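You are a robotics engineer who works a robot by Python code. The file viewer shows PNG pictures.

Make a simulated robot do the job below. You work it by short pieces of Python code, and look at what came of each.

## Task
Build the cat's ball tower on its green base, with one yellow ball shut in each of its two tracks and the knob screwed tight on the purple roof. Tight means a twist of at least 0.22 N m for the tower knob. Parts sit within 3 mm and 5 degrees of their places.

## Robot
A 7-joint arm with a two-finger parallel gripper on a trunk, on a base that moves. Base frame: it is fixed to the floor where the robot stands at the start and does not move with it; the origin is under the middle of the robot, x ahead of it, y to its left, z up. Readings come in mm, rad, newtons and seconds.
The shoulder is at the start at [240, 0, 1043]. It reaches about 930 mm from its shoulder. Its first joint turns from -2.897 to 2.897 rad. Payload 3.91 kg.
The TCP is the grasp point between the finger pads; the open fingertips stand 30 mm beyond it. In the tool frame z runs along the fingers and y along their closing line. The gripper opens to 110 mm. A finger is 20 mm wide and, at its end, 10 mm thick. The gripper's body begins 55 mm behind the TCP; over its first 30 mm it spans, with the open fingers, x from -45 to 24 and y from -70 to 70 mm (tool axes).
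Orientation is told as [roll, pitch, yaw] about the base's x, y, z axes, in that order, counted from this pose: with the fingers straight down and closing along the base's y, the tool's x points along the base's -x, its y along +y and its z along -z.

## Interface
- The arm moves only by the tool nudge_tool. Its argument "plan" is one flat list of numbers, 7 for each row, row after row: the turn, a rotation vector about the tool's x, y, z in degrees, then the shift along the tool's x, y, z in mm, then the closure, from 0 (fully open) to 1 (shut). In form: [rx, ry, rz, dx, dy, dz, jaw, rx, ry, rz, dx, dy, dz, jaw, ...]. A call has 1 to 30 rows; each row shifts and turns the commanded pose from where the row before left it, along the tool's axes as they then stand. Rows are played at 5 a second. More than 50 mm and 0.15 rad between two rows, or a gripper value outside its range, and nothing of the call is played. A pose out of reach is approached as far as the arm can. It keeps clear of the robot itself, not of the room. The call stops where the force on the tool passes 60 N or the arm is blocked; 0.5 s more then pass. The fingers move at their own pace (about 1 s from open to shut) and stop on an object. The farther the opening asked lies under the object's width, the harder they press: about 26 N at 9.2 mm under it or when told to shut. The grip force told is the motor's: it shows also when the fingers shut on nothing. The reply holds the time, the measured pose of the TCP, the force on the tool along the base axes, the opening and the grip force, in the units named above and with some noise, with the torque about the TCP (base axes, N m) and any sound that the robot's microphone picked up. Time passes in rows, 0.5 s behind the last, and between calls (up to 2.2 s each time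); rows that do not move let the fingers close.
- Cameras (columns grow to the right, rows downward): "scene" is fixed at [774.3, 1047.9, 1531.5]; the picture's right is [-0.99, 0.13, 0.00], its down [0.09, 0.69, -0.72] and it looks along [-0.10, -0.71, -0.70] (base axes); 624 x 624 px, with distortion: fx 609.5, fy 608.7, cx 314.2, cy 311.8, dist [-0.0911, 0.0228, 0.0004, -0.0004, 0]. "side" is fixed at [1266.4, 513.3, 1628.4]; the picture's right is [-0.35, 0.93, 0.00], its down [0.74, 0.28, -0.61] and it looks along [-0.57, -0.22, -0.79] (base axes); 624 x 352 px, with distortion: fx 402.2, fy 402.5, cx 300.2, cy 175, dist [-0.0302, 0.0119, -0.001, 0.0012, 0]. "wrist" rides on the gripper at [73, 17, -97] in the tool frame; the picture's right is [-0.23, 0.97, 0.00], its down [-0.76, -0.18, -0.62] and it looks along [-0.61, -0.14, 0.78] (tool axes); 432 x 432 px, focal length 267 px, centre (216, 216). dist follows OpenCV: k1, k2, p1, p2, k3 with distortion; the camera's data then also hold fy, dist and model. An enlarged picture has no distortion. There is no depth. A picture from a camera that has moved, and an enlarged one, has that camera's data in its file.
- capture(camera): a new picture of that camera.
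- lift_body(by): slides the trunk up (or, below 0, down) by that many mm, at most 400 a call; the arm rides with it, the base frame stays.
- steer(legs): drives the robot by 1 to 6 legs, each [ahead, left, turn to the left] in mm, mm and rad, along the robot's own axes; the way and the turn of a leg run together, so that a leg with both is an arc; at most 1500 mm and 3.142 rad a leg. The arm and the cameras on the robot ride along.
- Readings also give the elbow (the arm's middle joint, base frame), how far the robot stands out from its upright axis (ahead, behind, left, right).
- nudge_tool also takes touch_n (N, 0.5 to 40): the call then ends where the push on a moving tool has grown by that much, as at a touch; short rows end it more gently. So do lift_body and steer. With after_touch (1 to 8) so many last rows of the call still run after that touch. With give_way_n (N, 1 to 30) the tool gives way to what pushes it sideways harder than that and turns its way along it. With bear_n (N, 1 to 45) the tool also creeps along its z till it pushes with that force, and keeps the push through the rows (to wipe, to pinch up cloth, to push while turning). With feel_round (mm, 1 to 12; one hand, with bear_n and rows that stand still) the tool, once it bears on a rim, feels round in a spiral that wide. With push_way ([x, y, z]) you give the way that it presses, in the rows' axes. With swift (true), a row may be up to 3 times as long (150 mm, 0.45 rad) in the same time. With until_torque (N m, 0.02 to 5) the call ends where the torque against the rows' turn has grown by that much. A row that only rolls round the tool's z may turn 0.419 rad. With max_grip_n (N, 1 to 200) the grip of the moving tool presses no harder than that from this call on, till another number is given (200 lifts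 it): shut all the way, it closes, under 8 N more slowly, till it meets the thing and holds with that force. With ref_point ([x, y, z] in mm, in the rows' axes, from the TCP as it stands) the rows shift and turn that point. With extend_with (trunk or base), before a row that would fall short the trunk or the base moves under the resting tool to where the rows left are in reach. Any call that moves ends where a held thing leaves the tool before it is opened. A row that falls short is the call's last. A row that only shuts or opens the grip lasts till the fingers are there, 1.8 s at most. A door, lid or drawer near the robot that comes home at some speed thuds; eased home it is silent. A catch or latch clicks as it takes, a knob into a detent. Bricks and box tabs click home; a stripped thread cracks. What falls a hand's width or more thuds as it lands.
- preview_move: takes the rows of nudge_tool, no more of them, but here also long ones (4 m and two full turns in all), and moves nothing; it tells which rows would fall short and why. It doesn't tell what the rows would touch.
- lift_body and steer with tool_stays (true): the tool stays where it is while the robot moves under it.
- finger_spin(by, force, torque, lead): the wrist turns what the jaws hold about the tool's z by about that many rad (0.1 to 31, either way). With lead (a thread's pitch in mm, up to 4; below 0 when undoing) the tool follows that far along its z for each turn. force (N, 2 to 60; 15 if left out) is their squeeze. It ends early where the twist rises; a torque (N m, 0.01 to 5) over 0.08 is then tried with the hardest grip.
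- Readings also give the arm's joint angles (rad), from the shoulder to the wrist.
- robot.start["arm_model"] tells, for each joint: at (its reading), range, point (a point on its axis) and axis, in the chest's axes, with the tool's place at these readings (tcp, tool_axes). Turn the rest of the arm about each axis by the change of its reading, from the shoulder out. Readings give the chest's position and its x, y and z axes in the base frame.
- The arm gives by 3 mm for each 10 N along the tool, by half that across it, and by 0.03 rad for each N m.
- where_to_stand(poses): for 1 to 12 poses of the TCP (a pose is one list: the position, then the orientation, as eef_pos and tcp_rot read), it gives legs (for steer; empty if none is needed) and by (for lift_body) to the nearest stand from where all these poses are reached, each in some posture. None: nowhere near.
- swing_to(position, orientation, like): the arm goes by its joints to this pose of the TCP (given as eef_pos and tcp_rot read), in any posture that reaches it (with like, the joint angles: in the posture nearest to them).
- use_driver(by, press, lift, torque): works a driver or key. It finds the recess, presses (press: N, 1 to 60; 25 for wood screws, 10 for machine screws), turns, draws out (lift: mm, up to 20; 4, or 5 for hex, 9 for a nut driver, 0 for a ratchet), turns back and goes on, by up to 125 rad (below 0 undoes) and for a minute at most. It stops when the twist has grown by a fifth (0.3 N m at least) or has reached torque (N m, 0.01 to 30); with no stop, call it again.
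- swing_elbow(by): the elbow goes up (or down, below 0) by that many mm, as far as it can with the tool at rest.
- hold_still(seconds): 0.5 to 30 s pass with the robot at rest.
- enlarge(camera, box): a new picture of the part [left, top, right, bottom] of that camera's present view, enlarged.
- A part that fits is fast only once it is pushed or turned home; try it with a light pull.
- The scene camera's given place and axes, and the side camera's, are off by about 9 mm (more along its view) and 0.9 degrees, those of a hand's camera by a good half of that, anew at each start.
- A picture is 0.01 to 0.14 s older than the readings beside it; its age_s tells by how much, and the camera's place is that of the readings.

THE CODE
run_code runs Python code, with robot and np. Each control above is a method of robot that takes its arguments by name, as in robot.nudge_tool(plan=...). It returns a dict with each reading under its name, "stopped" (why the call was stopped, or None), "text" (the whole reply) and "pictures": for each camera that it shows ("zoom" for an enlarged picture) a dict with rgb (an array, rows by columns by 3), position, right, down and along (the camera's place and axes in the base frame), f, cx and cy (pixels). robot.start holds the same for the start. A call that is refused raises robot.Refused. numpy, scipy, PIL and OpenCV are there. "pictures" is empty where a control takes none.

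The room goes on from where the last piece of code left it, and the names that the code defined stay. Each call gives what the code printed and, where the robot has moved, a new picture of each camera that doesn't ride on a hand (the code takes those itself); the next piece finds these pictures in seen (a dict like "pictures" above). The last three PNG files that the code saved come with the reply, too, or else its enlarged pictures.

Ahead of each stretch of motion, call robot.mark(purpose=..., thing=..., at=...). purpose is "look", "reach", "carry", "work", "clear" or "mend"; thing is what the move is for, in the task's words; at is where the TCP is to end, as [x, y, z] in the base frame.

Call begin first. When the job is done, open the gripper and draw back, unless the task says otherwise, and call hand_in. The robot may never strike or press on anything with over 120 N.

Request:
begin()

```text
The code runs in /workdir/runs/start0.
time: 0.0
eef_pos: [372.3, 327.8, 1030.4]
tcp_rot: [0.001, 0.0, 0.0]
force: [-0.8, -0.1, -1.1]
torque: [0.0, 0.02, -0.03]
gripper_width: 110.0
grip_force: 0.1
joint angles: [0.003, 1.925, -1.182, 2.161, -1.061, 1.674, -0.888]
elbow: [570.9, 31.7, 1179.7]
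trunk travel left (down, up): [-558.0, 125.0]
robot x, y, heading: [-1.3, 0.1, 0.003]
stands out: [650.0, 340.0, 397.0, 340.0]
chest position: [139.8, 0.2, 1043.8]
chest axes: [[1.0, 0.0, 0.0], [0.0, 1.0, 0.0], [0.0, 0.0, 1.0]]
at 0 s; pictures: scene, side
```

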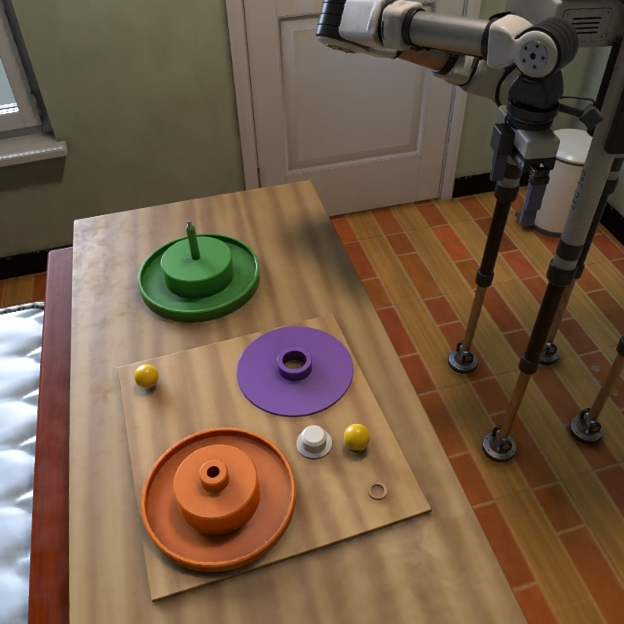

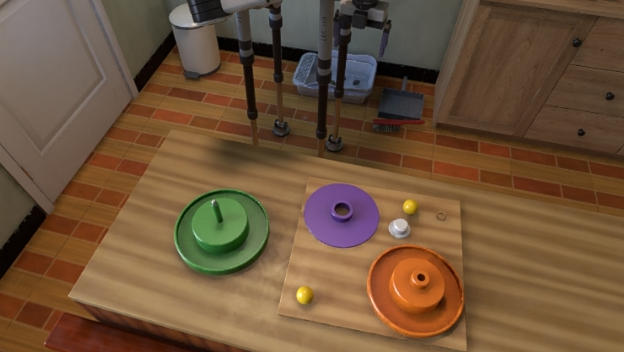

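```python
import cv2, json
from PIL import Image
print({k:v for k,v in robot.start.items() if k not in('pictures','text')})
P0=robot.start['pictures']
for k,v in P0.items(): print(k,{a:b for a,b in v.items() if a!='rgb'})
Z={}
Z['sg']=robot.enlarge(camera='scene',box=[130,200,270,340])['pictures']['zoom']
Z['so']=robot.enlarge(camera='scene',box=[130,415,305,590])['pictures']['zoom']
Z['sp']=robot.enlarge(camera='scene',box=[225,315,405,505])['pictures']['zoom']
print({a:b for a,b in Z['sp'].items() if a!='rgb'}, Z['sp']['rgb'].shape)
```

```text
{'stopped': None, 'time': 0.0, 'eef_pos': [372.3, 327.8, 1030.4], 'tcp_rot': [0.001, 0.0, 0.0], 'force': [-0.8, -0.1, -1.1], 'torque': [0.0, 0.02, -0.03], 'gripper_width': 110.0, 'grip_force': 0.1, 'joint angles': [0.003, 1.925, -1.182, 2.161, -1.061, 1.674, -0.888], 'elbow': [570.9, 31.7, 1179.7], 'trunk travel left (down, up)': [-558.0, 125.0], 'robot x, y, heading': [-1.3, 0.1, 0.003], 'stands out': [650.0, 340.0, 397.0, 340.0], 'chest position': [139.8, 0.2, 1043.8], 'chest axes': [[1.0, 0.0, 0.0], [0.0, 1.0, 0.0], [0.0, 0.0, 1.0]], 'arm_model': {'at': [0.00314, 1.92475, -1.18141, 2.16019, -1.06029, 1.67377, -0.88767], 'range': [[-2.86234, 2.86234], [-1.15192, 2.16421], [-2.56563, 2.56563], [0.03491, 2.56563], [-2.86234, 2.86234], [-2.00713, 2.00713], [-3.00197, 3.00197]], 'point': [[100.0, 0.0, 100.0], [100.0, 0.0, 0.0], [201.3, -0.3, 37.4], [433.1, 31.6, 137.4], [385.7, 138.5, 166.4], [231.9, 327.2, 191.7], [231.9, 327.3, 121.7]], 'axis': [[0.0, 0.0, -1.0], [-0.0031, -1.0, 0.0], [0.938, -0.0029, 0.3467], [-0.3219, -0.3786, 0.8678], [-0.6283, 0.7711, 0.1033], [-0.7752, -0.6317, -0.0002], [-0.0002, 0.0005, -1.0]], 'slides': [False, False, False, False, False, False, False], 'tcp': [231.9, 327.4, -13.3], 'tool_axes': [[-1.0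, -0.0006, 0.0002], [-0.0006, 1.0, 0.0005], [-0.0002, 0.0005, -1.0]]}}
scene {'position': array([ 774.3, 1047.9, 1531.5]), 'right': array([-0.9909,  0.1345,  0.    ]), 'down': array([ 0.0938,  0.6912, -0.7165]), 'along': array([-0.0963, -0.71  , -0.6976]), 'f': 609.5, 'cx': 314.2, 'cy': 311.8, 'fy': 608.7, 'dist': array([-0.0911,  0.0228,  0.0004, -0.0004,  0.    ]), 'model': 'radial', 'age_s': 0.032}
wrist {'position': array([ 298. ,  342.4, 1127.3]), 'right': array([2.273e-01, 9.738e-01, 2.000e-04]), 'down': array([ 0.7618, -0.1778,  0.6229]), 'along': array([ 0.6066, -0.1415, -0.7823]), 'f': 267.3, 'cx': 216.0, 'cy': 216.0, 'age_s': 0.029}
side {'position': array([1266.4,  513.3, 1628.4]), 'right': array([-0.3549,  0.9349,  0.    ]), 'down': array([ 0.7422,  0.2817, -0.608 ]), 'along': array([-0.5685, -0.2158, -0.7939]), 'f': 402.2, 'cx': 300.2, 'cy': 175.0, 'fy': 402.5, 'dist': array([-0.0302,  0.0119, -0.001 ,  0.0012,  0.    ]), 'model': 'radial', 'age_s': 0.038}
{'position': array([ 774.3, 1047.9, 1531.5]), 'right': array([-0.9909,  0.1345,  0.    ]), 'down': array([ 0.0938,  0.6912, -0.7165]), 'along': array([-0.0963, -0.71  , -0.6976]), 'f': 1977.4, 'cx': 309.2, 'cy': -10.5, 'age_s': 0.032} (624, 624, 3)
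at 0 s; pictures: 002_zoom.png, 003_zoom.png, 004_zoom.png
```

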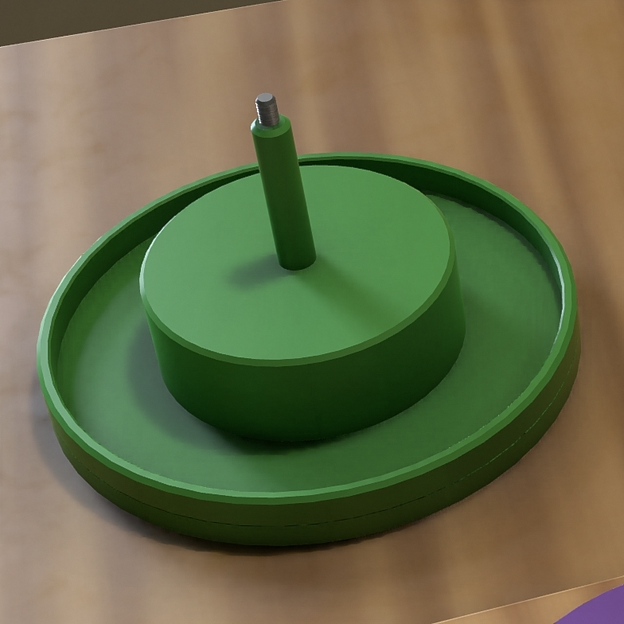

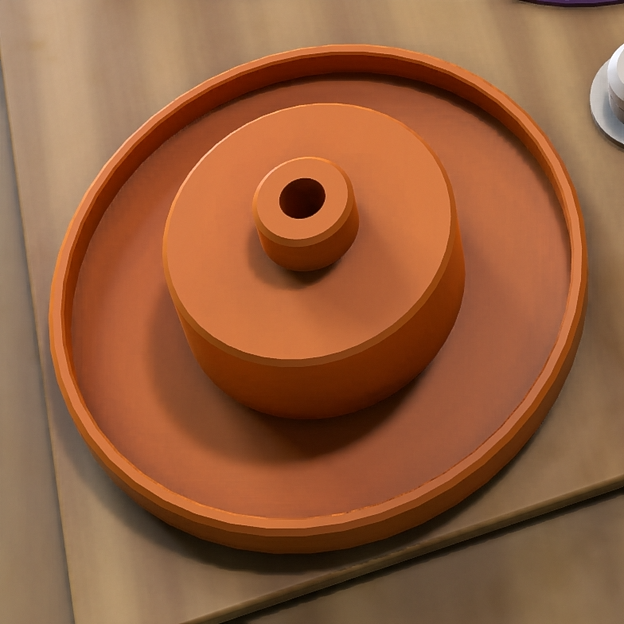

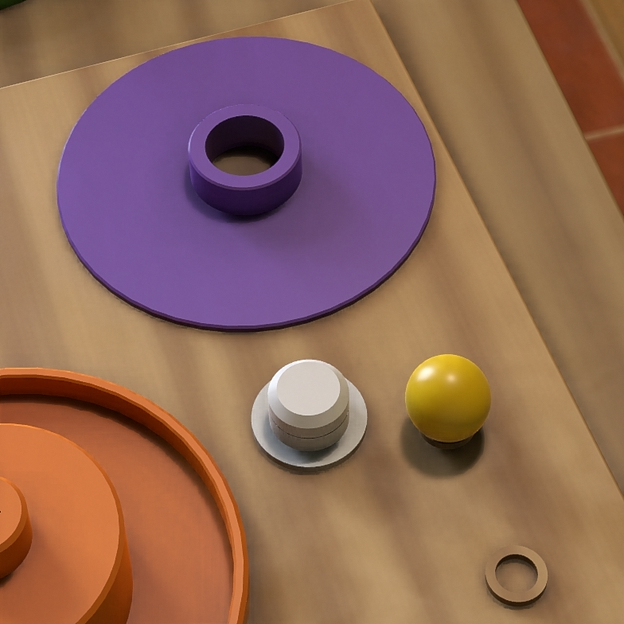

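```python
Z['dg']=robot.enlarge(camera='side',box=[168,178,276,286])['pictures']['zoom']
Z['do']=robot.enlarge(camera='side',box=[360,236,470,346])['pictures']['zoom']
Z['dp']=robot.enlarge(camera='side',box=[298,150,458,280])['pictures']['zoom']
for k in ('dg','do','dp'): print({a:b for a,b in Z[k].items() if a!='rgb'}, Z[k]['rgb'].shape)
```

```text
{'position': array([1266.4,  513.3, 1628.4]), 'right': array([-0.3549,  0.9349,  0.    ]), 'down': array([ 0.7422,  0.2817, -0.608 ]), 'along': array([-0.5685, -0.2158, -0.7939]), 'f': 1295.4, 'cx': 565.3, 'cy': -9.7, 'age_s': 0.038} (350, 624, 3)
{'position': array([1266.4,  513.3, 1628.4]), 'right': array([-0.3549,  0.9349,  0.    ]), 'down': array([ 0.7422,  0.2817, -0.608 ]), 'along': array([-0.5685, -0.2158, -0.7939]), 'f': 1261.9, 'cx': -50.5, 'cy': -191.5, 'age_s': 0.038} (350, 624, 3)
{'position': array([1266.4,  513.3, 1628.4]), 'right': array([-0.3549,  0.9349,  0.    ]), 'down': array([ 0.7422,  0.2817, -0.608 ]), 'along': array([-0.5685, -0.2158, -0.7939]), 'f': 1078.8, 'cx': 102.2, 'cy': 66.8, 'age_s': 0.038} (350, 624, 3)
at 0 s; pictures: 005_zoom.png, 006_zoom.png, 007_zoom.png
```

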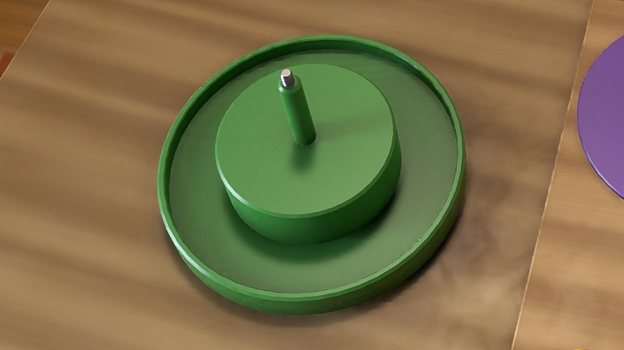

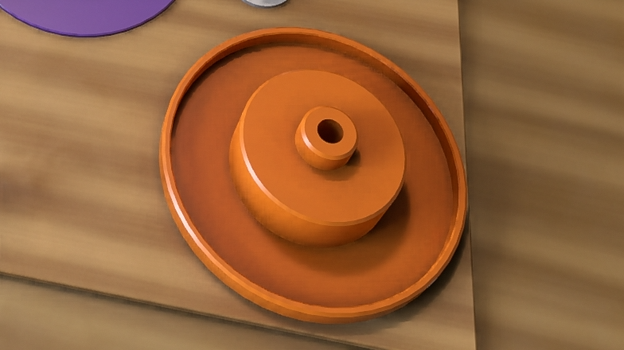

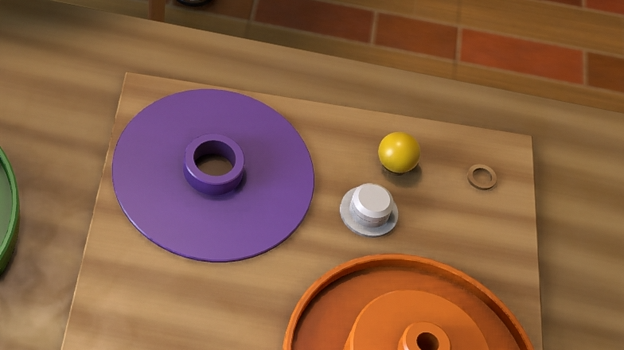

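```python
W0=robot.capture(camera='wrist')['pictures']['wrist']
Image.fromarray(W0['rgb']).resize((864,864),Image.LANCZOS).save('w0.png')
Z['sk']=robot.enlarge(camera='scene',box=[280,395,384,499])['pictures']['zoom']
Image.fromarray(Z['sk']['rgb']).save('sk.png')
Z['dk']=robot.enlarge(camera='side',box=[370,185,450,250])['pictures']['zoom']
Image.fromarray(Z['dk']['rgb']).save('dk.png')
```

```text
at 0 s; pictures: w0.png, sk.png, dk.png
```

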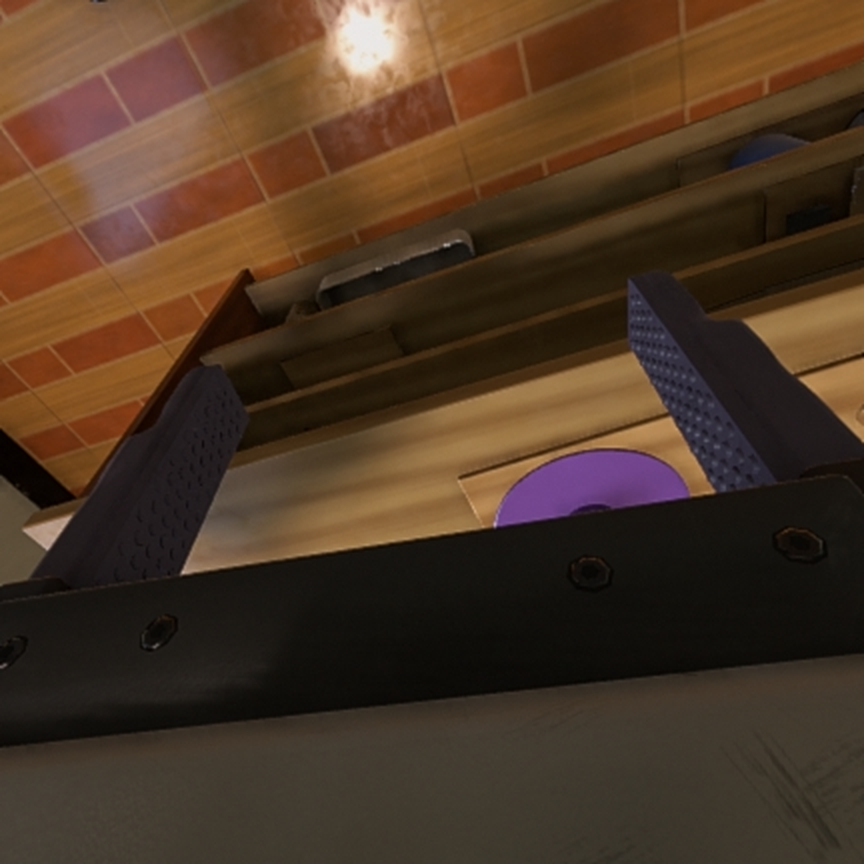

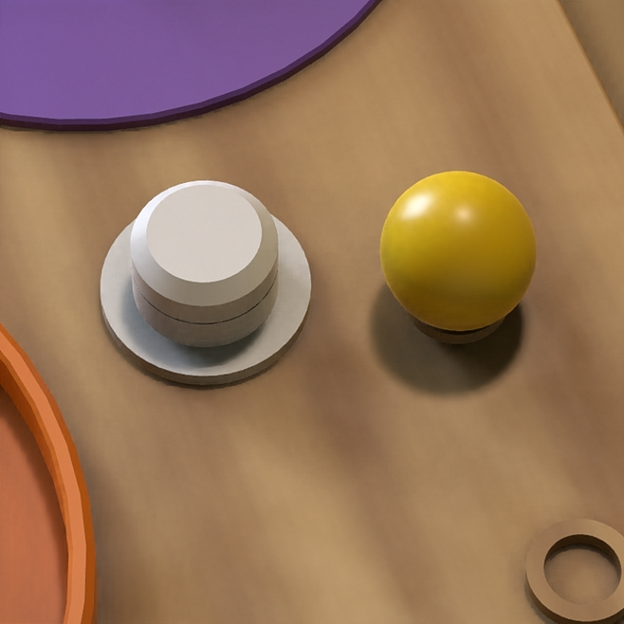

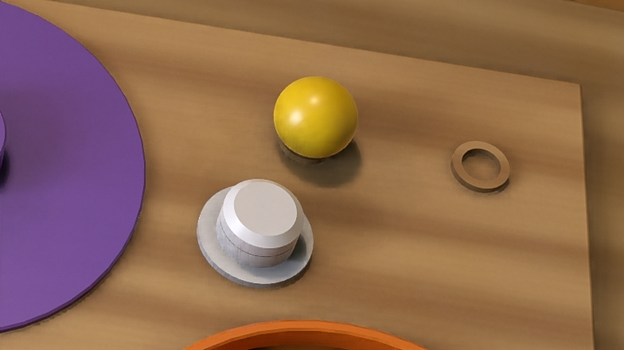

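```python
from scipy.spatial.transform import Rotation as Rot
from scipy.optimize import least_squares
np.set_printoptions(precision=2,suppress=True,linewidth=160)
def ray(c,u,v):
    fy=c.get('fy',c['f'])
    if 'dist' in c:
        K=np.array([[c['f'],0,c['cx']],[0,fy,c['cy']],[0,0,1]])
        x,y=cv2.undistortPoints(np.array([[[u,v]]],float),K,np.array(c['dist']))[0,0]
    else:
        x,y=(u-c['cx'])/c['f'],(v-c['cy'])/fy
    d=np.array(c['along'])+x*np.array(c['right'])+y*np.array(c['down'])
    return np.array(c['position'],float),d/np.linalg.norm(d)
def proj(c,P):
    P=np.atleast_2d(P)-np.array(c['position'])
    z=P@np.array(c['along']);x=P@np.array(c['right'])/z;y=P@np.array(c['down'])/z
    if 'dist' in c:
        k1,k2,p1,p2,k3=c['dist'];r2=x*x+y*y;s=1+k1*r2+k2*r2**2+k3*r2**3
        x,y=x*s+2*p1*x*y+p2*(r2+2*x*x),y*s+p1*(r2+2*y*y)+2*p2*x*y
    return np.stack([c['f']*x+c['cx'],c.get('fy',c['f'])*y+c['cy']],1)
def tri(*obs):
    A=np.zeros((3,3));b=np.zeros(3);R=[]
    for c,u,v in obs:
        o,d=ray(c,u,v);M=np.eye(3)-np.outer(d,d);A+=M;b+=M@o;R.append((o,M))
    p=np.linalg.solve(A,b)
    return p,[round(float(np.linalg.norm(M@(p-o))),1) for o,M in R]
def onz(c,u,v,z):
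    o,d=ray(c,u,v);return o+d*(z-o[2])/d[2]
print('stud top',tri((Z['sg'],265,97),(Z['dg'],287,73)))
print('green post foot',tri((Z['sg'],297,256),(Z['dg'],305,135)))
print('orange hole',tri((Z['so'],302,198),(Z['do'],330,131)))
print('purple hole',tri((Z['sp'],245,146),(Z['dp'],214,158)))
print('knob top',tri((Z['sk'],205,232),(Z['dk'],264,207)))
print('ball',tri((Z['sk'],458,251),(Z['dk'],316,117)))
print('ring',tri((Z['sk'],582,570),(Z['dk'],481,164)))
print('ball2',tri((P0['scene'],146,376),(P0['side'],304,295)))
print('board c',tri((P0['scene'],430,510),(P0['side'],460,200)))
print('board c',tri((P0['scene'],331,314),(P0['side'],309,178)))
print('board c',tri((P0['scene'],118,367),(P0['side'],279,314)))
print('table c',tri((P0['scene'],311,180),(P0['side'],171,130)))
print('table c',tri((P0['scene'],74,220),(P0['side'],69,295)))
```

```text
stud top (array([876.71, 164.58, 907.45]), [4.7, 4.7])
green post foot (array([875.65, 162.76, 825.4 ]), [5.1, 5.1])
orange hole (array([853.97, 623.98, 836.6 ]), [8.1, 8.1])
purple hole (array([725.37, 415.15, 798.77]), [8.4, 8.4])
knob top (array([714.22, 559.49, 799.48]), [9.4, 9.4])
ball (array([655.1 , 571.67, 796.18]), [10.3, 10.3])
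ring (array([640.36, 649.13, 778.37]), [11.0, 11.0])
ball2 (array([959.99, 403.92, 786.62]), [5.5, 5.5])
board c (array([576.14, 687.27, 777.12]), [10.4, 10.4])
board c (array([649.18, 301.99, 779.38]), [9.5, 9.5])
board c (array([1011.87,  366.06,  771.47]), [6.5, 6.5])
table c (array([ 625.25, -139.96,  775.66]), [8.9, 8.9])
table c (array([1145.62,  -80.84,  768.61]), [0.2, 0.2])
at 0 s; pictures: none, as the robot has not moved
```

```python
Z['sgr']=robot.enlarge(camera='scene',box=[465,110,585,230])['pictures']['zoom']
Z['dgr']=robot.enlarge(camera='side',box=[310,0,420,62])['pictures']['zoom']
Z['sb2']=robot.enlarge(camera='scene',box=[100,330,204,434])['pictures']['zoom']
```

```text
at 0 s; pictures: 011_zoom.png, 012_zoom.png, 013_zoom.png
```

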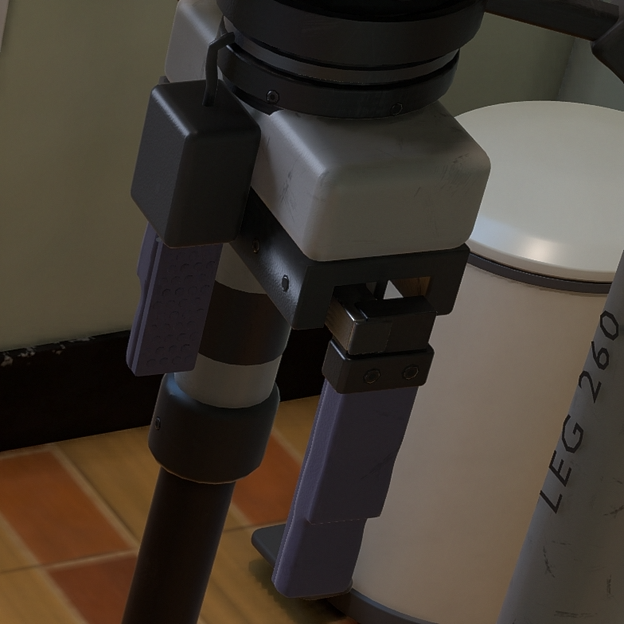

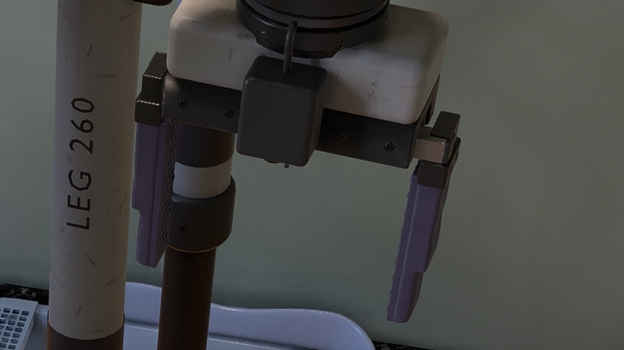

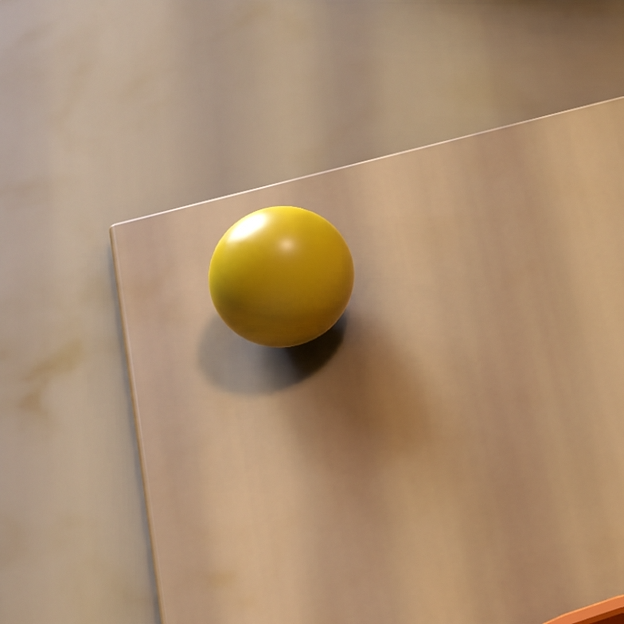

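```python
def camname(c):
    p=np.array(c['position'])
    if np.linalg.norm(p-P0['scene']['position'])<1: return 'scene'
    if np.linalg.norm(p-P0['side']['position'])<1: return 'side'
    return 'wrist'
CORR={'scene':np.zeros(6),'side':np.zeros(6),'wrist':np.zeros(6)}
def cc(c,corr=None):
    corr=corr or CORR
    x=corr[camname(c)]
    R=np.stack([c['right'],c['down'],c['along']],1)
    U,_,Vt=np.linalg.svd(R);R=U@Vt
    R2=R@Rot.from_rotvec(np.radians(x[3:])).as_matrix()
    d={k:v for k,v in c.items()}
    d['position']=np.array(c['position'])+R@x[:3]
    d['right'],d['down'],d['along']=R2.T
    return d
ties={'stud':[(Z['sg'],265,97,1),(Z['dg'],287,73,1)],
'oh':[(Z['so'],302,198,1),(Z['do'],330,131,1)],
'ph':[(Z['sp'],245,146,1),(Z['dp'],214,158,1)],
'knob':[(Z['sk'],205,232,1.5),(Z['dk'],264,207,1.5)],
'b1':[(Z['sk'],458,251,1.5),(Z['dk'],316,117,1.5)],
'ring':[(Z['sp'],516.5,573,1),(Z['dk'],481,164,1.5)],
'b2':[(Z['sb2'],281,276,1.5),(P0['side'],304,295,1)],
'bc1':[(P0['scene'],430,510,1),(Z['dk'],580,84,2)],
'bc2':[(P0['scene'],331,314,1),(Z['dp'],126,73,1.5)],
'bc3':[(Z['sb2'],111,227,2),(P0['side'],279,314,1)],
'tc1':[(P0['scene'],311,180,1),(P0['side'],171,130,1)],
'tc2':[(P0['scene'],74,220,1),(P0['side'],69,295,1)]}
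T=np.array([372.3,327.8,1030.4])
known=[(Z['sgr'],135,376,T+[10,-55,-30],4),(Z['sgr'],193,370,T+[-10,-55,-30],4),(Z['sgr'],273,582,T+[10,55,-30],4),(Z['sgr'],286,599,T+[10,65,-30],5),(Z['sgr'],350,592,T+[-10,65,-30],5),
(Z['dgr'],155,267,T+[10,-55,-30],3),(Z['dgr'],387,320,T+[10,55,-30],3),(Z['dgr'],136,263,T+[10,-65,-30],3),(Z['dgr'],407,323,T+[10,65,-30],3)]
for c,u,v,p,s in known: print(u,v,proj(c,p))
names=list(ties)
def res(x):
    corr={'scene':x[:6],'side':x[6:12],'wrist':np.zeros(6)}
    r=list(x[:12]/np.array([5,5,8,.55,.55,.55]*2))
    pts=dict(zip(names,x[12:].reshape(-1,3)))
    for n in names:
        for c,u,v,s in ties[n]: r+=list((proj(cc(c,corr),pts[n])[0]-[u,v])/s)
    for c,u,v,p,s in known: r+=list((proj(cc(c,corr),p)[0]-[u,v])/s)
    r+=[(pts['bc1'][2]-pts['bc2'][2])/.2,(pts['bc1'][2]-pts['bc3'][2])/.2,(pts['tc1'][2]-pts['tc2'][2])/.2]
    return np.array(r)
x0=np.concatenate([np.zeros(12)]+[tri(*[o[:3] for o in ties[n]])[0] for n in names])
s=least_squares(res,x0)
print(s.cost,s.x[:12]);sd=np.sqrt(np.diag(np.linalg.inv(s.jac.T@s.jac)))
for n,p,e in zip(names,s.x[12:].reshape(-1,3),sd[12:].reshape(-1,3)): print(n,p,e)
print(s.fun)
CORR['scene']=s.x[:6].copy();CORR['side']=s.x[6:12].copy()
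```

```text
135 376 [[141.41 426.07]]
193 370 [[201.57 421.41]]
273 582 [[270.81 632.  ]]
286 599 [[283.73 652.54]]
350 592 [[349.43 646.93]]
155 267 [[138.43 251.84]]
387 320 [[366.92 302.57]]
136 263 [[118.17 247.34]]
407 323 [[388.21 307.29]]
6.515598202498508 [-2.44  2.94  4.13 -0.41  0.12  1.02  0.04 -0.47  3.5   0.37 -0.33 -0.39]
stud [871.77 156.39 896.7 ] [2.52 2.46 2.32]
oh [852.46 622.04 834.69] [2.6  2.56 2.37]
ph [721.47 410.99 789.94] [1.99 2.04 2.15]
knob [711.58 556.81 793.12] [2.07 2.12 2.07]
b1 [651.75 568.71 788.53] [1.92 2.02 2.05]
ring [637.7  646.67 771.94] [2.07 2.22 2.29]
b2 [957.73 401.64 782.13] [2.97 3.23 3.32]
bc1 [572.75 684.57 767.63] [2.47 2.29 2.42]
bc2 [642.42 295.39 767.63] [2.3  2.39 2.42]
bc3 [1009.13  363.78  767.63] [3.3  3.4  2.42]
tc1 [ 613.06 -159.68  754.85] [3.85 6.33 5.5 ]
tc2 [1143.18  -93.62  754.86] [4.28 6.19 5.5 ]
[-0.49  0.59  0.52 -0.74  0.23  1.86  0.01 -0.09  0.44  0.67 -0.6  -0.7   0.05 -0.07  0.03  0.15 -0.03  0.03 -0.02 -0.07  0.04 -0.05  0.03  0.11  0.05 -0.07
  0.04  0.15 -0.13  0.17 -0.11 -0.4  -0.14  0.18 -0.1  -0.36  0.05 -0.06  0.13  0.42  0.59 -0.55  0.05  0.62  0.06 -0.15  0.05  0.11 -0.14  0.07 -0.02 -0.62
 -0.51  0.02  0.31 -0.72  0.65 -0.07 -0.13  0.65  0.26  0.05  0.84  0.12 -0.68 -0.47 -0.47  0.29 -0.1   0.33  0.51  0.07 -0.52 -0.32  0.09 -0.13 -0.07  0.29
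  0.    0.02 -0.03]
at 0 s; pictures: none, as the robot has not moved
```

```python
def fitrz(c,xy,pts,z0=800):
    c=cc(c)
    def f(x): return [np.linalg.norm(onz(c,u,v,x[1])[:2]-xy)-x[0] for u,v in pts]
    s=least_squares(f,[30,z0]);return s.x,np.abs(s.fun).max()
G=np.array([871.8,156.4]);O=np.array([852.5,622.0]);PU=np.array([721.5,411.0]);K=np.array([711.6,556.8])
print('g rim top outer',fitrz(Z['sg'],G,[(39,360),(270,503),(577,305),(330,153)]))
print('g bottom',fitrz(Z['sg'],G,[(290,546),(581,345),(60,440)]))
print('g seam',fitrz(Z['sg'],G,[(300,524),(555,400),(90,460)]))
print('g hub top',fitrz(Z['sg'],G,[(143,275),(275,360),(449,240),(330,167)]))
print('g hub foot',fitrz(Z['sg'],G,[(290,442),(465,325),(165,385)]))
print('g post foot',fitrz(Z['sg'],G,[(297,270),(316,256),(279,262)]))
print('g post top',fitrz(Z['sg'],G,[(251,126),(291,122),(271,138)]))
print('g stud top',fitrz(Z['sg'],G,[(256,100),(275,98),(265,92)]))
print('g stud foot',fitrz(Z['sg'],G,[(260,121),(279,119),(270,127)]))
print('o rim top outer',fitrz(Z['so'],O,[(50,320),(300,536),(586,250),(340,44)]))
print('o bottom',fitrz(Z['so'],O,[(300,553),(500,470),(130,490)]))
print('o hub top',fitrz(Z['so'],O,[(167,250),(300,359),(454,220),(320,104)]))
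print('o hub foot',fitrz(Z['so'],O,[(310,418),(464,280),(200,350)]))
print('o boss top',fitrz(Z['so'],O,[(256,203),(300,239),(349,195),(305,158)]))
print('o boss foot',fitrz(Z['so'],O,[(306,271),(358,225),(262,240)]))
print('o hole',fitrz(Z['so'],O,[(279,199),(302,218),(325,197),(303,178)]))
print('p disc top',fitrz(Z['sp'],PU,[(57,185),(245,326),(436,175),(250,37)]))
print('p disc bot',fitrz(Z['sp'],PU,[(245,331),(400,266),(100,275)]))
print('p boss top',fitrz(Z['sp'],PU,[(191,147),(245,188),(299,145),(245,104)]))
print('p boss foot',fitrz(Z['sp'],PU,[(245,215),(302,170),(192,180)]))
print('p hole',fitrz(Z['sp'],PU,[(205,146),(245,176),(284,145),(245,115)]))
print('k top',fitrz(Z['sk'],K,[(147,233),(205,282),(263,232),(205,183)]))
print('k cham',fitrz(Z['sk'],K,[(131,245),(205,306),(278,245)]))
print('k foot',fitrz(Z['sk'],K,[(135,295),(205,346),(277,295)]))
print('k flange top',fitrz(Z['sk'],K,[(101,285),(205,376),(311,285)]))
print('k flange bot',fitrz(Z['sk'],K,[(205,386),(110,325),(300,335)]))
for c,p,rp in ((Z['sk'],[651.75,568.71,788.53],78),(Z['sb2'],[957.73,401.64,782.13],70.5)):
    c=cc(c);print('ball r',rp/c['f']*((np.array(p)-c['position'])@c['along']))
```

```text
g rim top outer (array([113.47, 782.59]), np.float64(1.4353608856689846))
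g bottom (array([113.54, 758.35]), np.float64(1.3163503105408125))
g seam (array([111.  , 767.39]), np.float64(2.6550769514258405))
g hub top (array([ 63.29, 813.53]), np.float64(0.615152922460112))
g hub foot (array([ 65.38, 770.51]), np.float64(0.5363411446828792))
g post foot (array([ 58.37, 765.49]), np.float64(5.449547417198758))
g post top (array([ 49.84, 845.57]), np.float64(6.980256525120559))
g stud top (array([  3.84, 896.33]), np.float64(0.13603793276682596))
g stud foot (array([ 34.23, 859.85]), np.float64(3.402777709431305))
o rim top outer (array([104.01, 782.64]), np.float64(0.8492350396914929))
o bottom (array([100.52, 758.27]), np.float64(0.35029824064658044))
o hub top (array([ 53.96, 814.44]), np.float64(1.1645938160242295))
o hub foot (array([ 53.65, 767.29]), np.float64(1.7640800732346165))
o boss top (array([ 17.12, 834.61]), np.float64(0.3920660542288523))
o boss foot (array([ 18.23, 813.38]), np.float64(0.3259065263344887))
o hole (array([  8.49, 834.69]), np.float64(0.12694304886085028))
p disc top (array([ 93.71, 770.3 ]), np.float64(0.6213131157859522))
p disc bot (array([ 91.19, 763.39]), np.float64(1.0438115974534128))
p boss top (array([ 26.84, 790.55]), np.float64(0.3744990864667308))
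p boss foot (array([ 27.55, 770.48]), np.float64(0.21604540326282162))
p hole (array([ 19.56, 790.63]), np.float64(0.37977317025861623))
k top (array([ 14.04, 793.11]), np.float64(0.06231283042141911))
k cham (array([ 17.8 , 788.54]), np.float64(0.17332377925999864))
k foot (array([ 17.69, 770.95]), np.float64(0.016549783305524812))
k flange top (array([ 25.78, 770.6 ]), np.float64(0.015607738066645283))
k flange bot (array([ 25.1 , 764.94]), np.float64(0.29812197472156754))
ball r 18.82072840013248
ball r 19.00215947144388
at 0 s; pictures: none, as the robot has not moved
```

```python
Z['spost']=robot.enlarge(camera='scene',box=[167,214,219,266])['pictures']['zoom']
Z['dpost']=robot.enlarge(camera='side',box=[186,194,246,228])['pictures']['zoom']
for u,v in [(311,180),(400,362),(528,622)]: print('table edge',onz(cc(P0['scene']),u,v,758))
for u,v in [(171,130),(400,177),(622,223)]: print('table edge',onz(cc(P0['side']),u,v,758))
for u,v in [(462,362),(499,448),(587,430),(547,355)]: print('foot',onz(cc(P0['scene']),u,v,20))
poses=[[652,569,803,0,0,0],[785,156,805,0,0,0],[852,622,846,0,0,0],[872,156,1000,0,0,0],[958,402,803,0,0,0],[721,411,803,0,0,0],[712,557,803,0,0,0]]
print(robot.where_to_stand(poses=poses))
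```

```text
table edge [ 612.55 -154.66  758.  ]
table edge [546.95 415.74 758.  ]
table edge [494.11 844.   758.  ]
table edge [ 618.35 -156.48  758.  ]
table edge [544.5 523.2 758. ]
table edge [ 485.52 1080.92  758.  ]
foot [ 126.8  -157.48   20.  ]
foot [123.34 174.8   20.  ]
foot [-160.19  160.65   20.  ]
foot [-162.72 -140.35   20.  ]
{'stopped': None, 'text': 'legs: [[225.0, 225.0, 0.0]]\nby: 0.0', 'legs': [[225.0, 225.0, 0.0]], 'by': 0.0, 'pictures': {}}
at 0 s; pictures: scene, side, 014_zoom.png, 015_zoom.png
```

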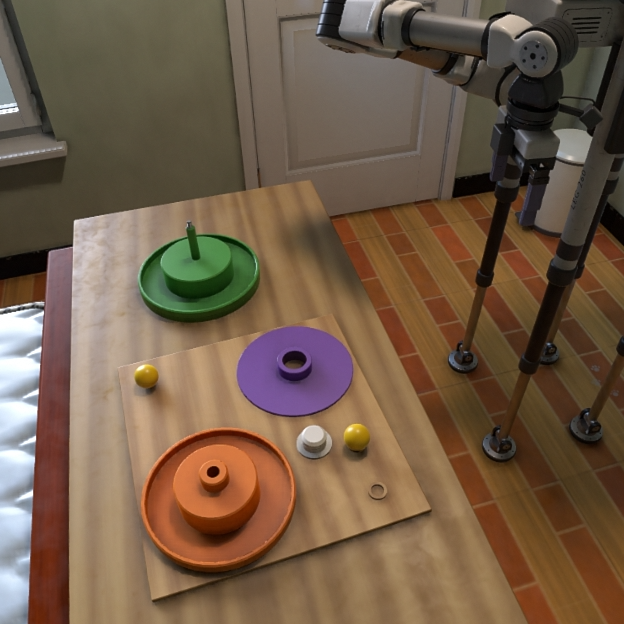

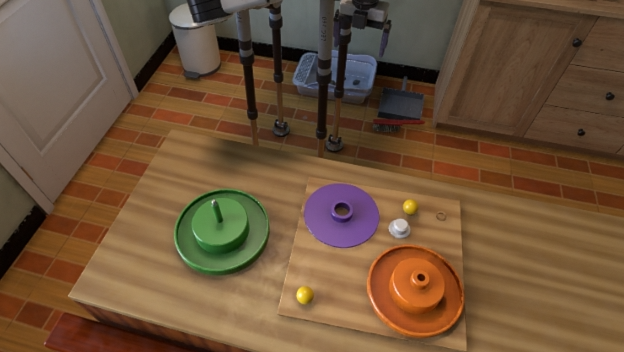

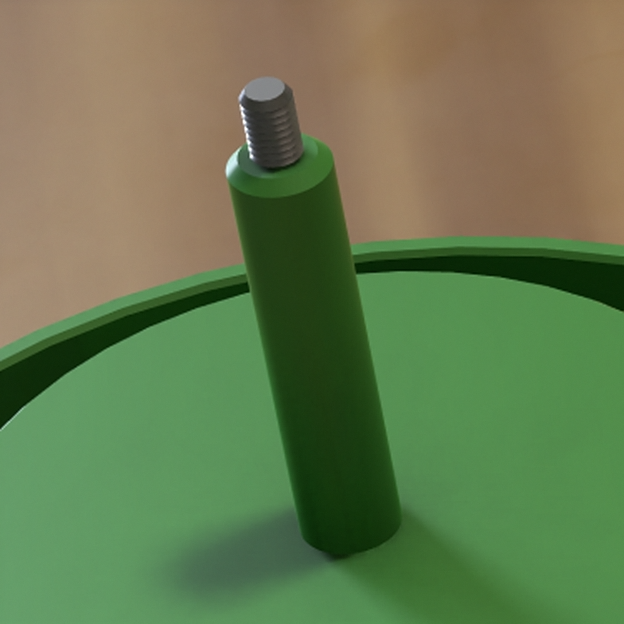

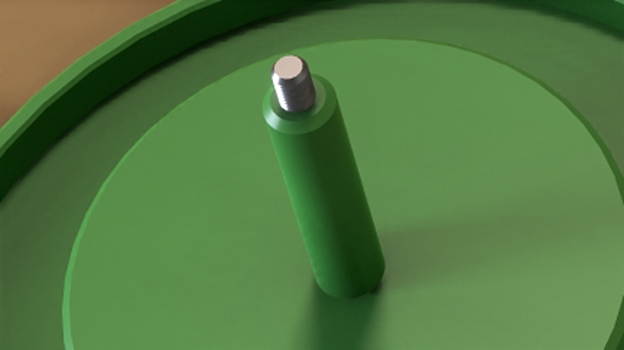

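```python
from scipy.ndimage import map_coordinates, gaussian_filter
def circ(xy,r,z,a): return np.stack([xy[0]+r*np.cos(a),xy[1]+r*np.sin(a),np.full_like(a,z)],1)
def edges(c,xy,r,z,arc,w=4,n=60,minq=3.0):
    # arc: (a0,a1) degrees relative to direction facing the camera
    k=cc(c);a0=np.arctan2(k['position'][1]-xy[1],k['position'][0]-xy[0])
    a=a0+np.radians(np.linspace(arc[0],arc[1],n))
    p=proj(k,circ(xy,r,z,a));t=proj(k,circ(xy,r,z,a+1e-3))-p;t/=np.linalg.norm(t,axis=1)[:,None];nn=np.stack([t[:,1],-t[:,0]],1)
    im=gaussian_filter(c['rgb'].astype(float),(0.6,0.6,0));H,Wd=im.shape[:2]
    s=np.arange(-w,w+.01,.25);out=[]
    for pi,ni,ti in zip(p,nn,t):
        if not(w+2<pi[0]<Wd-w-2 and w+2<pi[1]<H-w-2): continue
        pr=0
        for o in(-1,0,1):
            q=pi+s[:,None]*ni+o*ti
            pr=pr+np.stack([map_coordinates(im[...,j],[q[:,1],q[:,0]],order=1) for j in range(3)],1)/3
        g=np.linalg.norm(gaussian_filter(pr,(2,0),order=(1,0),mode='nearest'),axis=1)*4
        i=g.argmax()
        if 1<i<len(s)-2 and g[i]>minq:
            d=0.5*(g[i-1]-g[i+1])/(g[i-1]-2*g[i]+g[i+1]);out.append(pi+(s[i]+d*.25)*ni)
    return np.array(out).reshape(-1,2)
def cres(k,xy,r,z,E):
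    d=k['along'][None]+((E[:,0]-k['cx'])/k['f'])[:,None]*k['right']+((E[:,1]-k['cy'])/k['f'])[:,None]*k['down']
    P=k['position']+d*((z-k['position'][2])/d[:,2])[:,None]
    a=np.arctan2(P[:,1]-xy[1],P[:,0]-xy[0])
    p=proj(k,circ(xy,r,z,a));t=proj(k,circ(xy,r,z,a+1e-3))-p;t/=np.linalg.norm(t,axis=1)[:,None]
    return (E[:,0]-p[:,0])*t[:,1]-(E[:,1]-p[:,1])*t[:,0]
def draw(c,circles,pts=(),name='ov.png',sc=2,raw=False):
    im=cv2.resize(c['rgb'],None,fx=sc,fy=sc,interpolation=cv2.INTER_CUBIC).copy();k=c if raw else cc(c)
    for xy,r,z in circles:
        for q in proj(k,circ(xy,r,z,np.linspace(0,2*np.pi,int(24+r*1.2)))):
            cv2.circle(im,tuple(np.round((q+.5)*sc-.5).astype(int).tolist()),1,(255,0,0),-1)
    for E in pts:
        for q in E: cv2.circle(im,tuple(np.round((np.array(q)+.5)*sc-.5).astype(int).tolist()),1,(0,255,255),-1)
    Image.fromarray(im).save(name)
def zat(c,xy,u,v):
    k=cc(c);s=least_squares(lambda z:proj(k,[xy[0],xy[1],z[0]])[0]-[u,v],[850]);return s.x[0],s.fun
k=cc(Z['spost']);sc_=((np.array([*G,885])-k['position'])@k['along'])/k['f'];print('mm/px',sc_)
print('stud top',zat(Z['spost'],G,265,89),'stud foot',zat(Z['spost'],G,277,154),'post sh',zat(Z['spost'],G,279.5,166),'foot',zat(Z['spost'],G,351,524))
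print('post d',107*sc_,'stud d',55*sc_)
draw(Z['sg'],[(G,113,782.6),(G,113,758),(G,63.3,813.5),(G,65.3,770.5),(G,7.5,813.5),(G,7.5,882)],name='a.png')
draw(Z['so'],[(O,103.5,782.6),(O,103.5,766),(O,54,814.4),(O,55.5,770.5),(O,17.1,834.6),(O,8.5,834.6),(O,18.5,814.4)],name='b.png')
draw(Z['dg'],[(G,113,782.6),(G,113,758),(G,63.3,813.5),(G,65.3,770.5),(G,7.5,813.5),(G,7.5,882)],name='c.png')
```

```text
mm/px 0.14863545266888334
stud top (np.float64(896.5441164938525), array([-0.52,  0.1 ])) stud foot (np.float64(884.7259780082186), array([-0.09,  0.02])) post sh (np.float64(882.5142277934495), array([-0.28,  0.05])) foot (np.float64(813.5532396537155), array([-3.1 ,  0.59]))
post d 15.903993435570516 stud d 8.174949896788583
at 0 s; pictures: a.png, b.png, c.png
```

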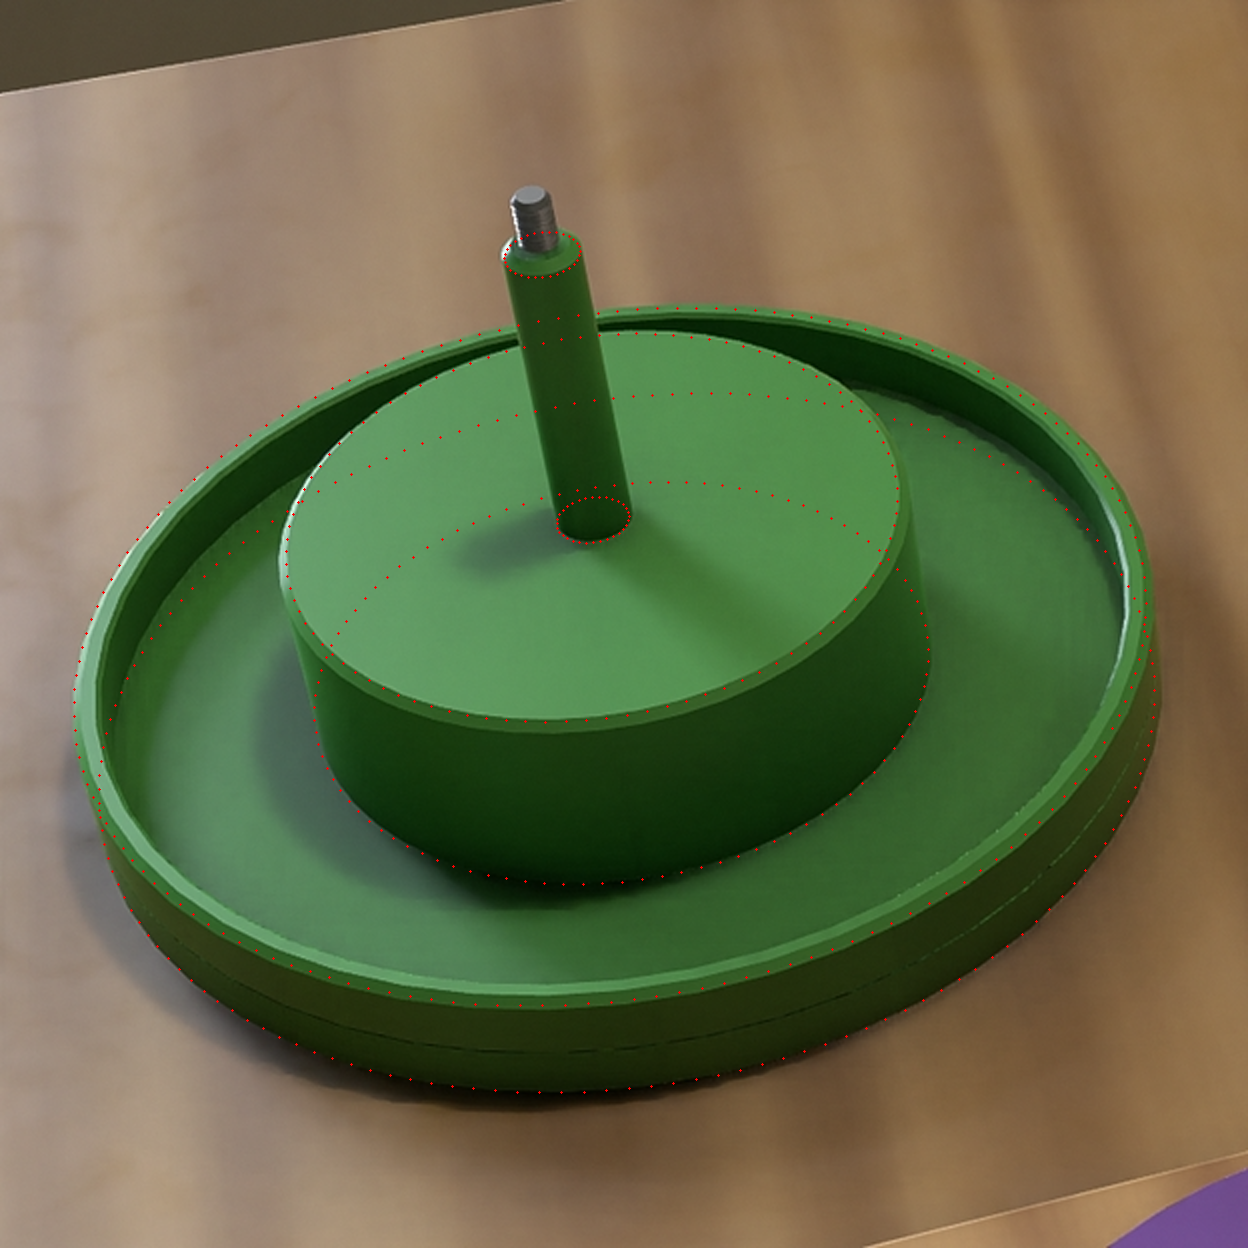

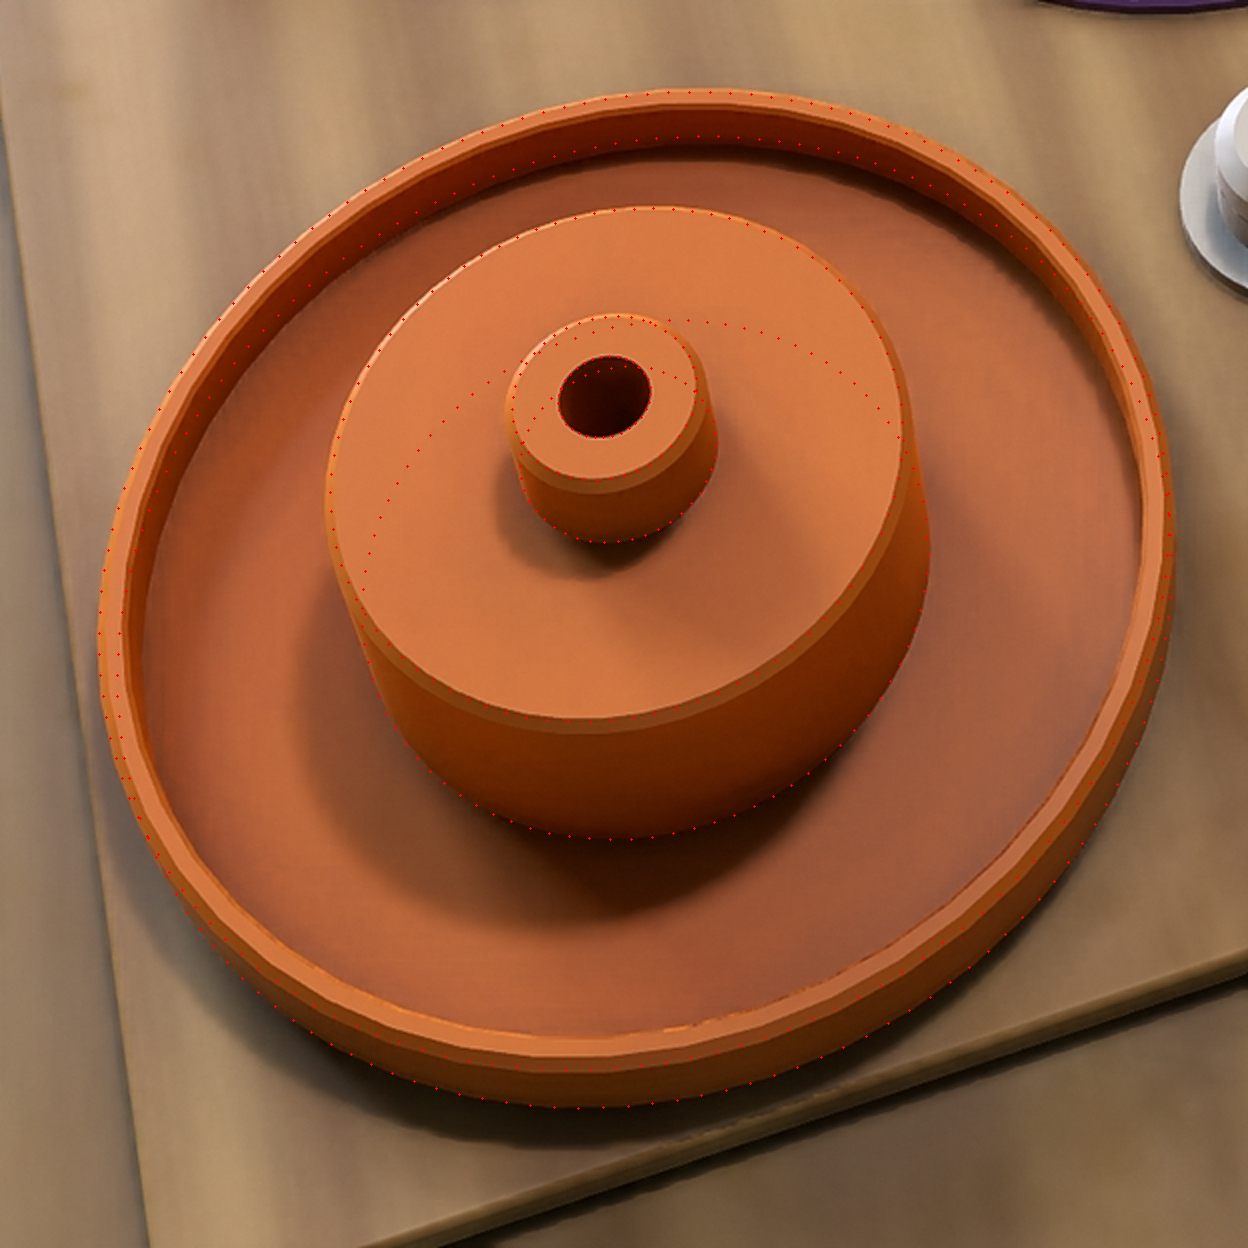

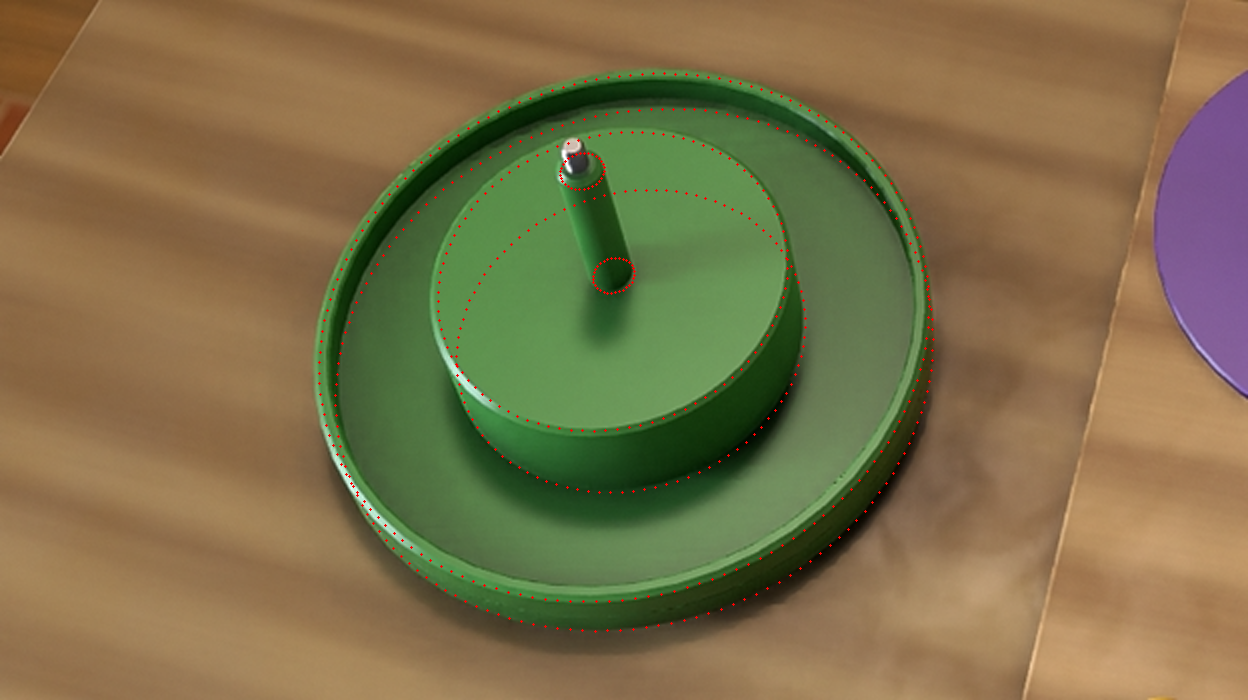

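```python
robot.mark(purpose='reach',thing='yellow ball',at=[652,569,803])
r=robot.steer(legs=[[170,250,0]])
print(r['text'])
last=r
W1=robot.capture(camera='wrist')
print(W1['text'])
W1=W1['pictures']['wrist']
Image.fromarray(W1['rgb']).resize((864,864),Image.LANCZOS).save('w1.png')
```

```text
time: 2.6
eef_pos: [540.8, 577.9, 1029.7]
tcp_rot: [0.001, 0.0, 0.002]
force: [0.8, -0.4, -0.3]
torque: [0.0, 0.01, -0.01]
gripper_width: 110.0
grip_force: 0.0
joint angles: [0.003, 1.925, -1.182, 2.161, -1.059, 1.674, -0.888]
elbow: [743.2, 280.2, 1177.9]
trunk travel left (down, up): [-558.0, 125.0]
robot x, y, heading: [167.0, 249.5, -0.003]
stands out: [650.0, 340.0, 397.0, 340.0]
chest position: [307.6, 250.4, 1042.4]
chest axes: [[1.0, 0.0015, 0.0002], [-0.0015, 1.0, 0.0005], [-0.0002, -0.0005, 1.0]]
taken
at 3 s; pictures: scene, side, w1.png
```

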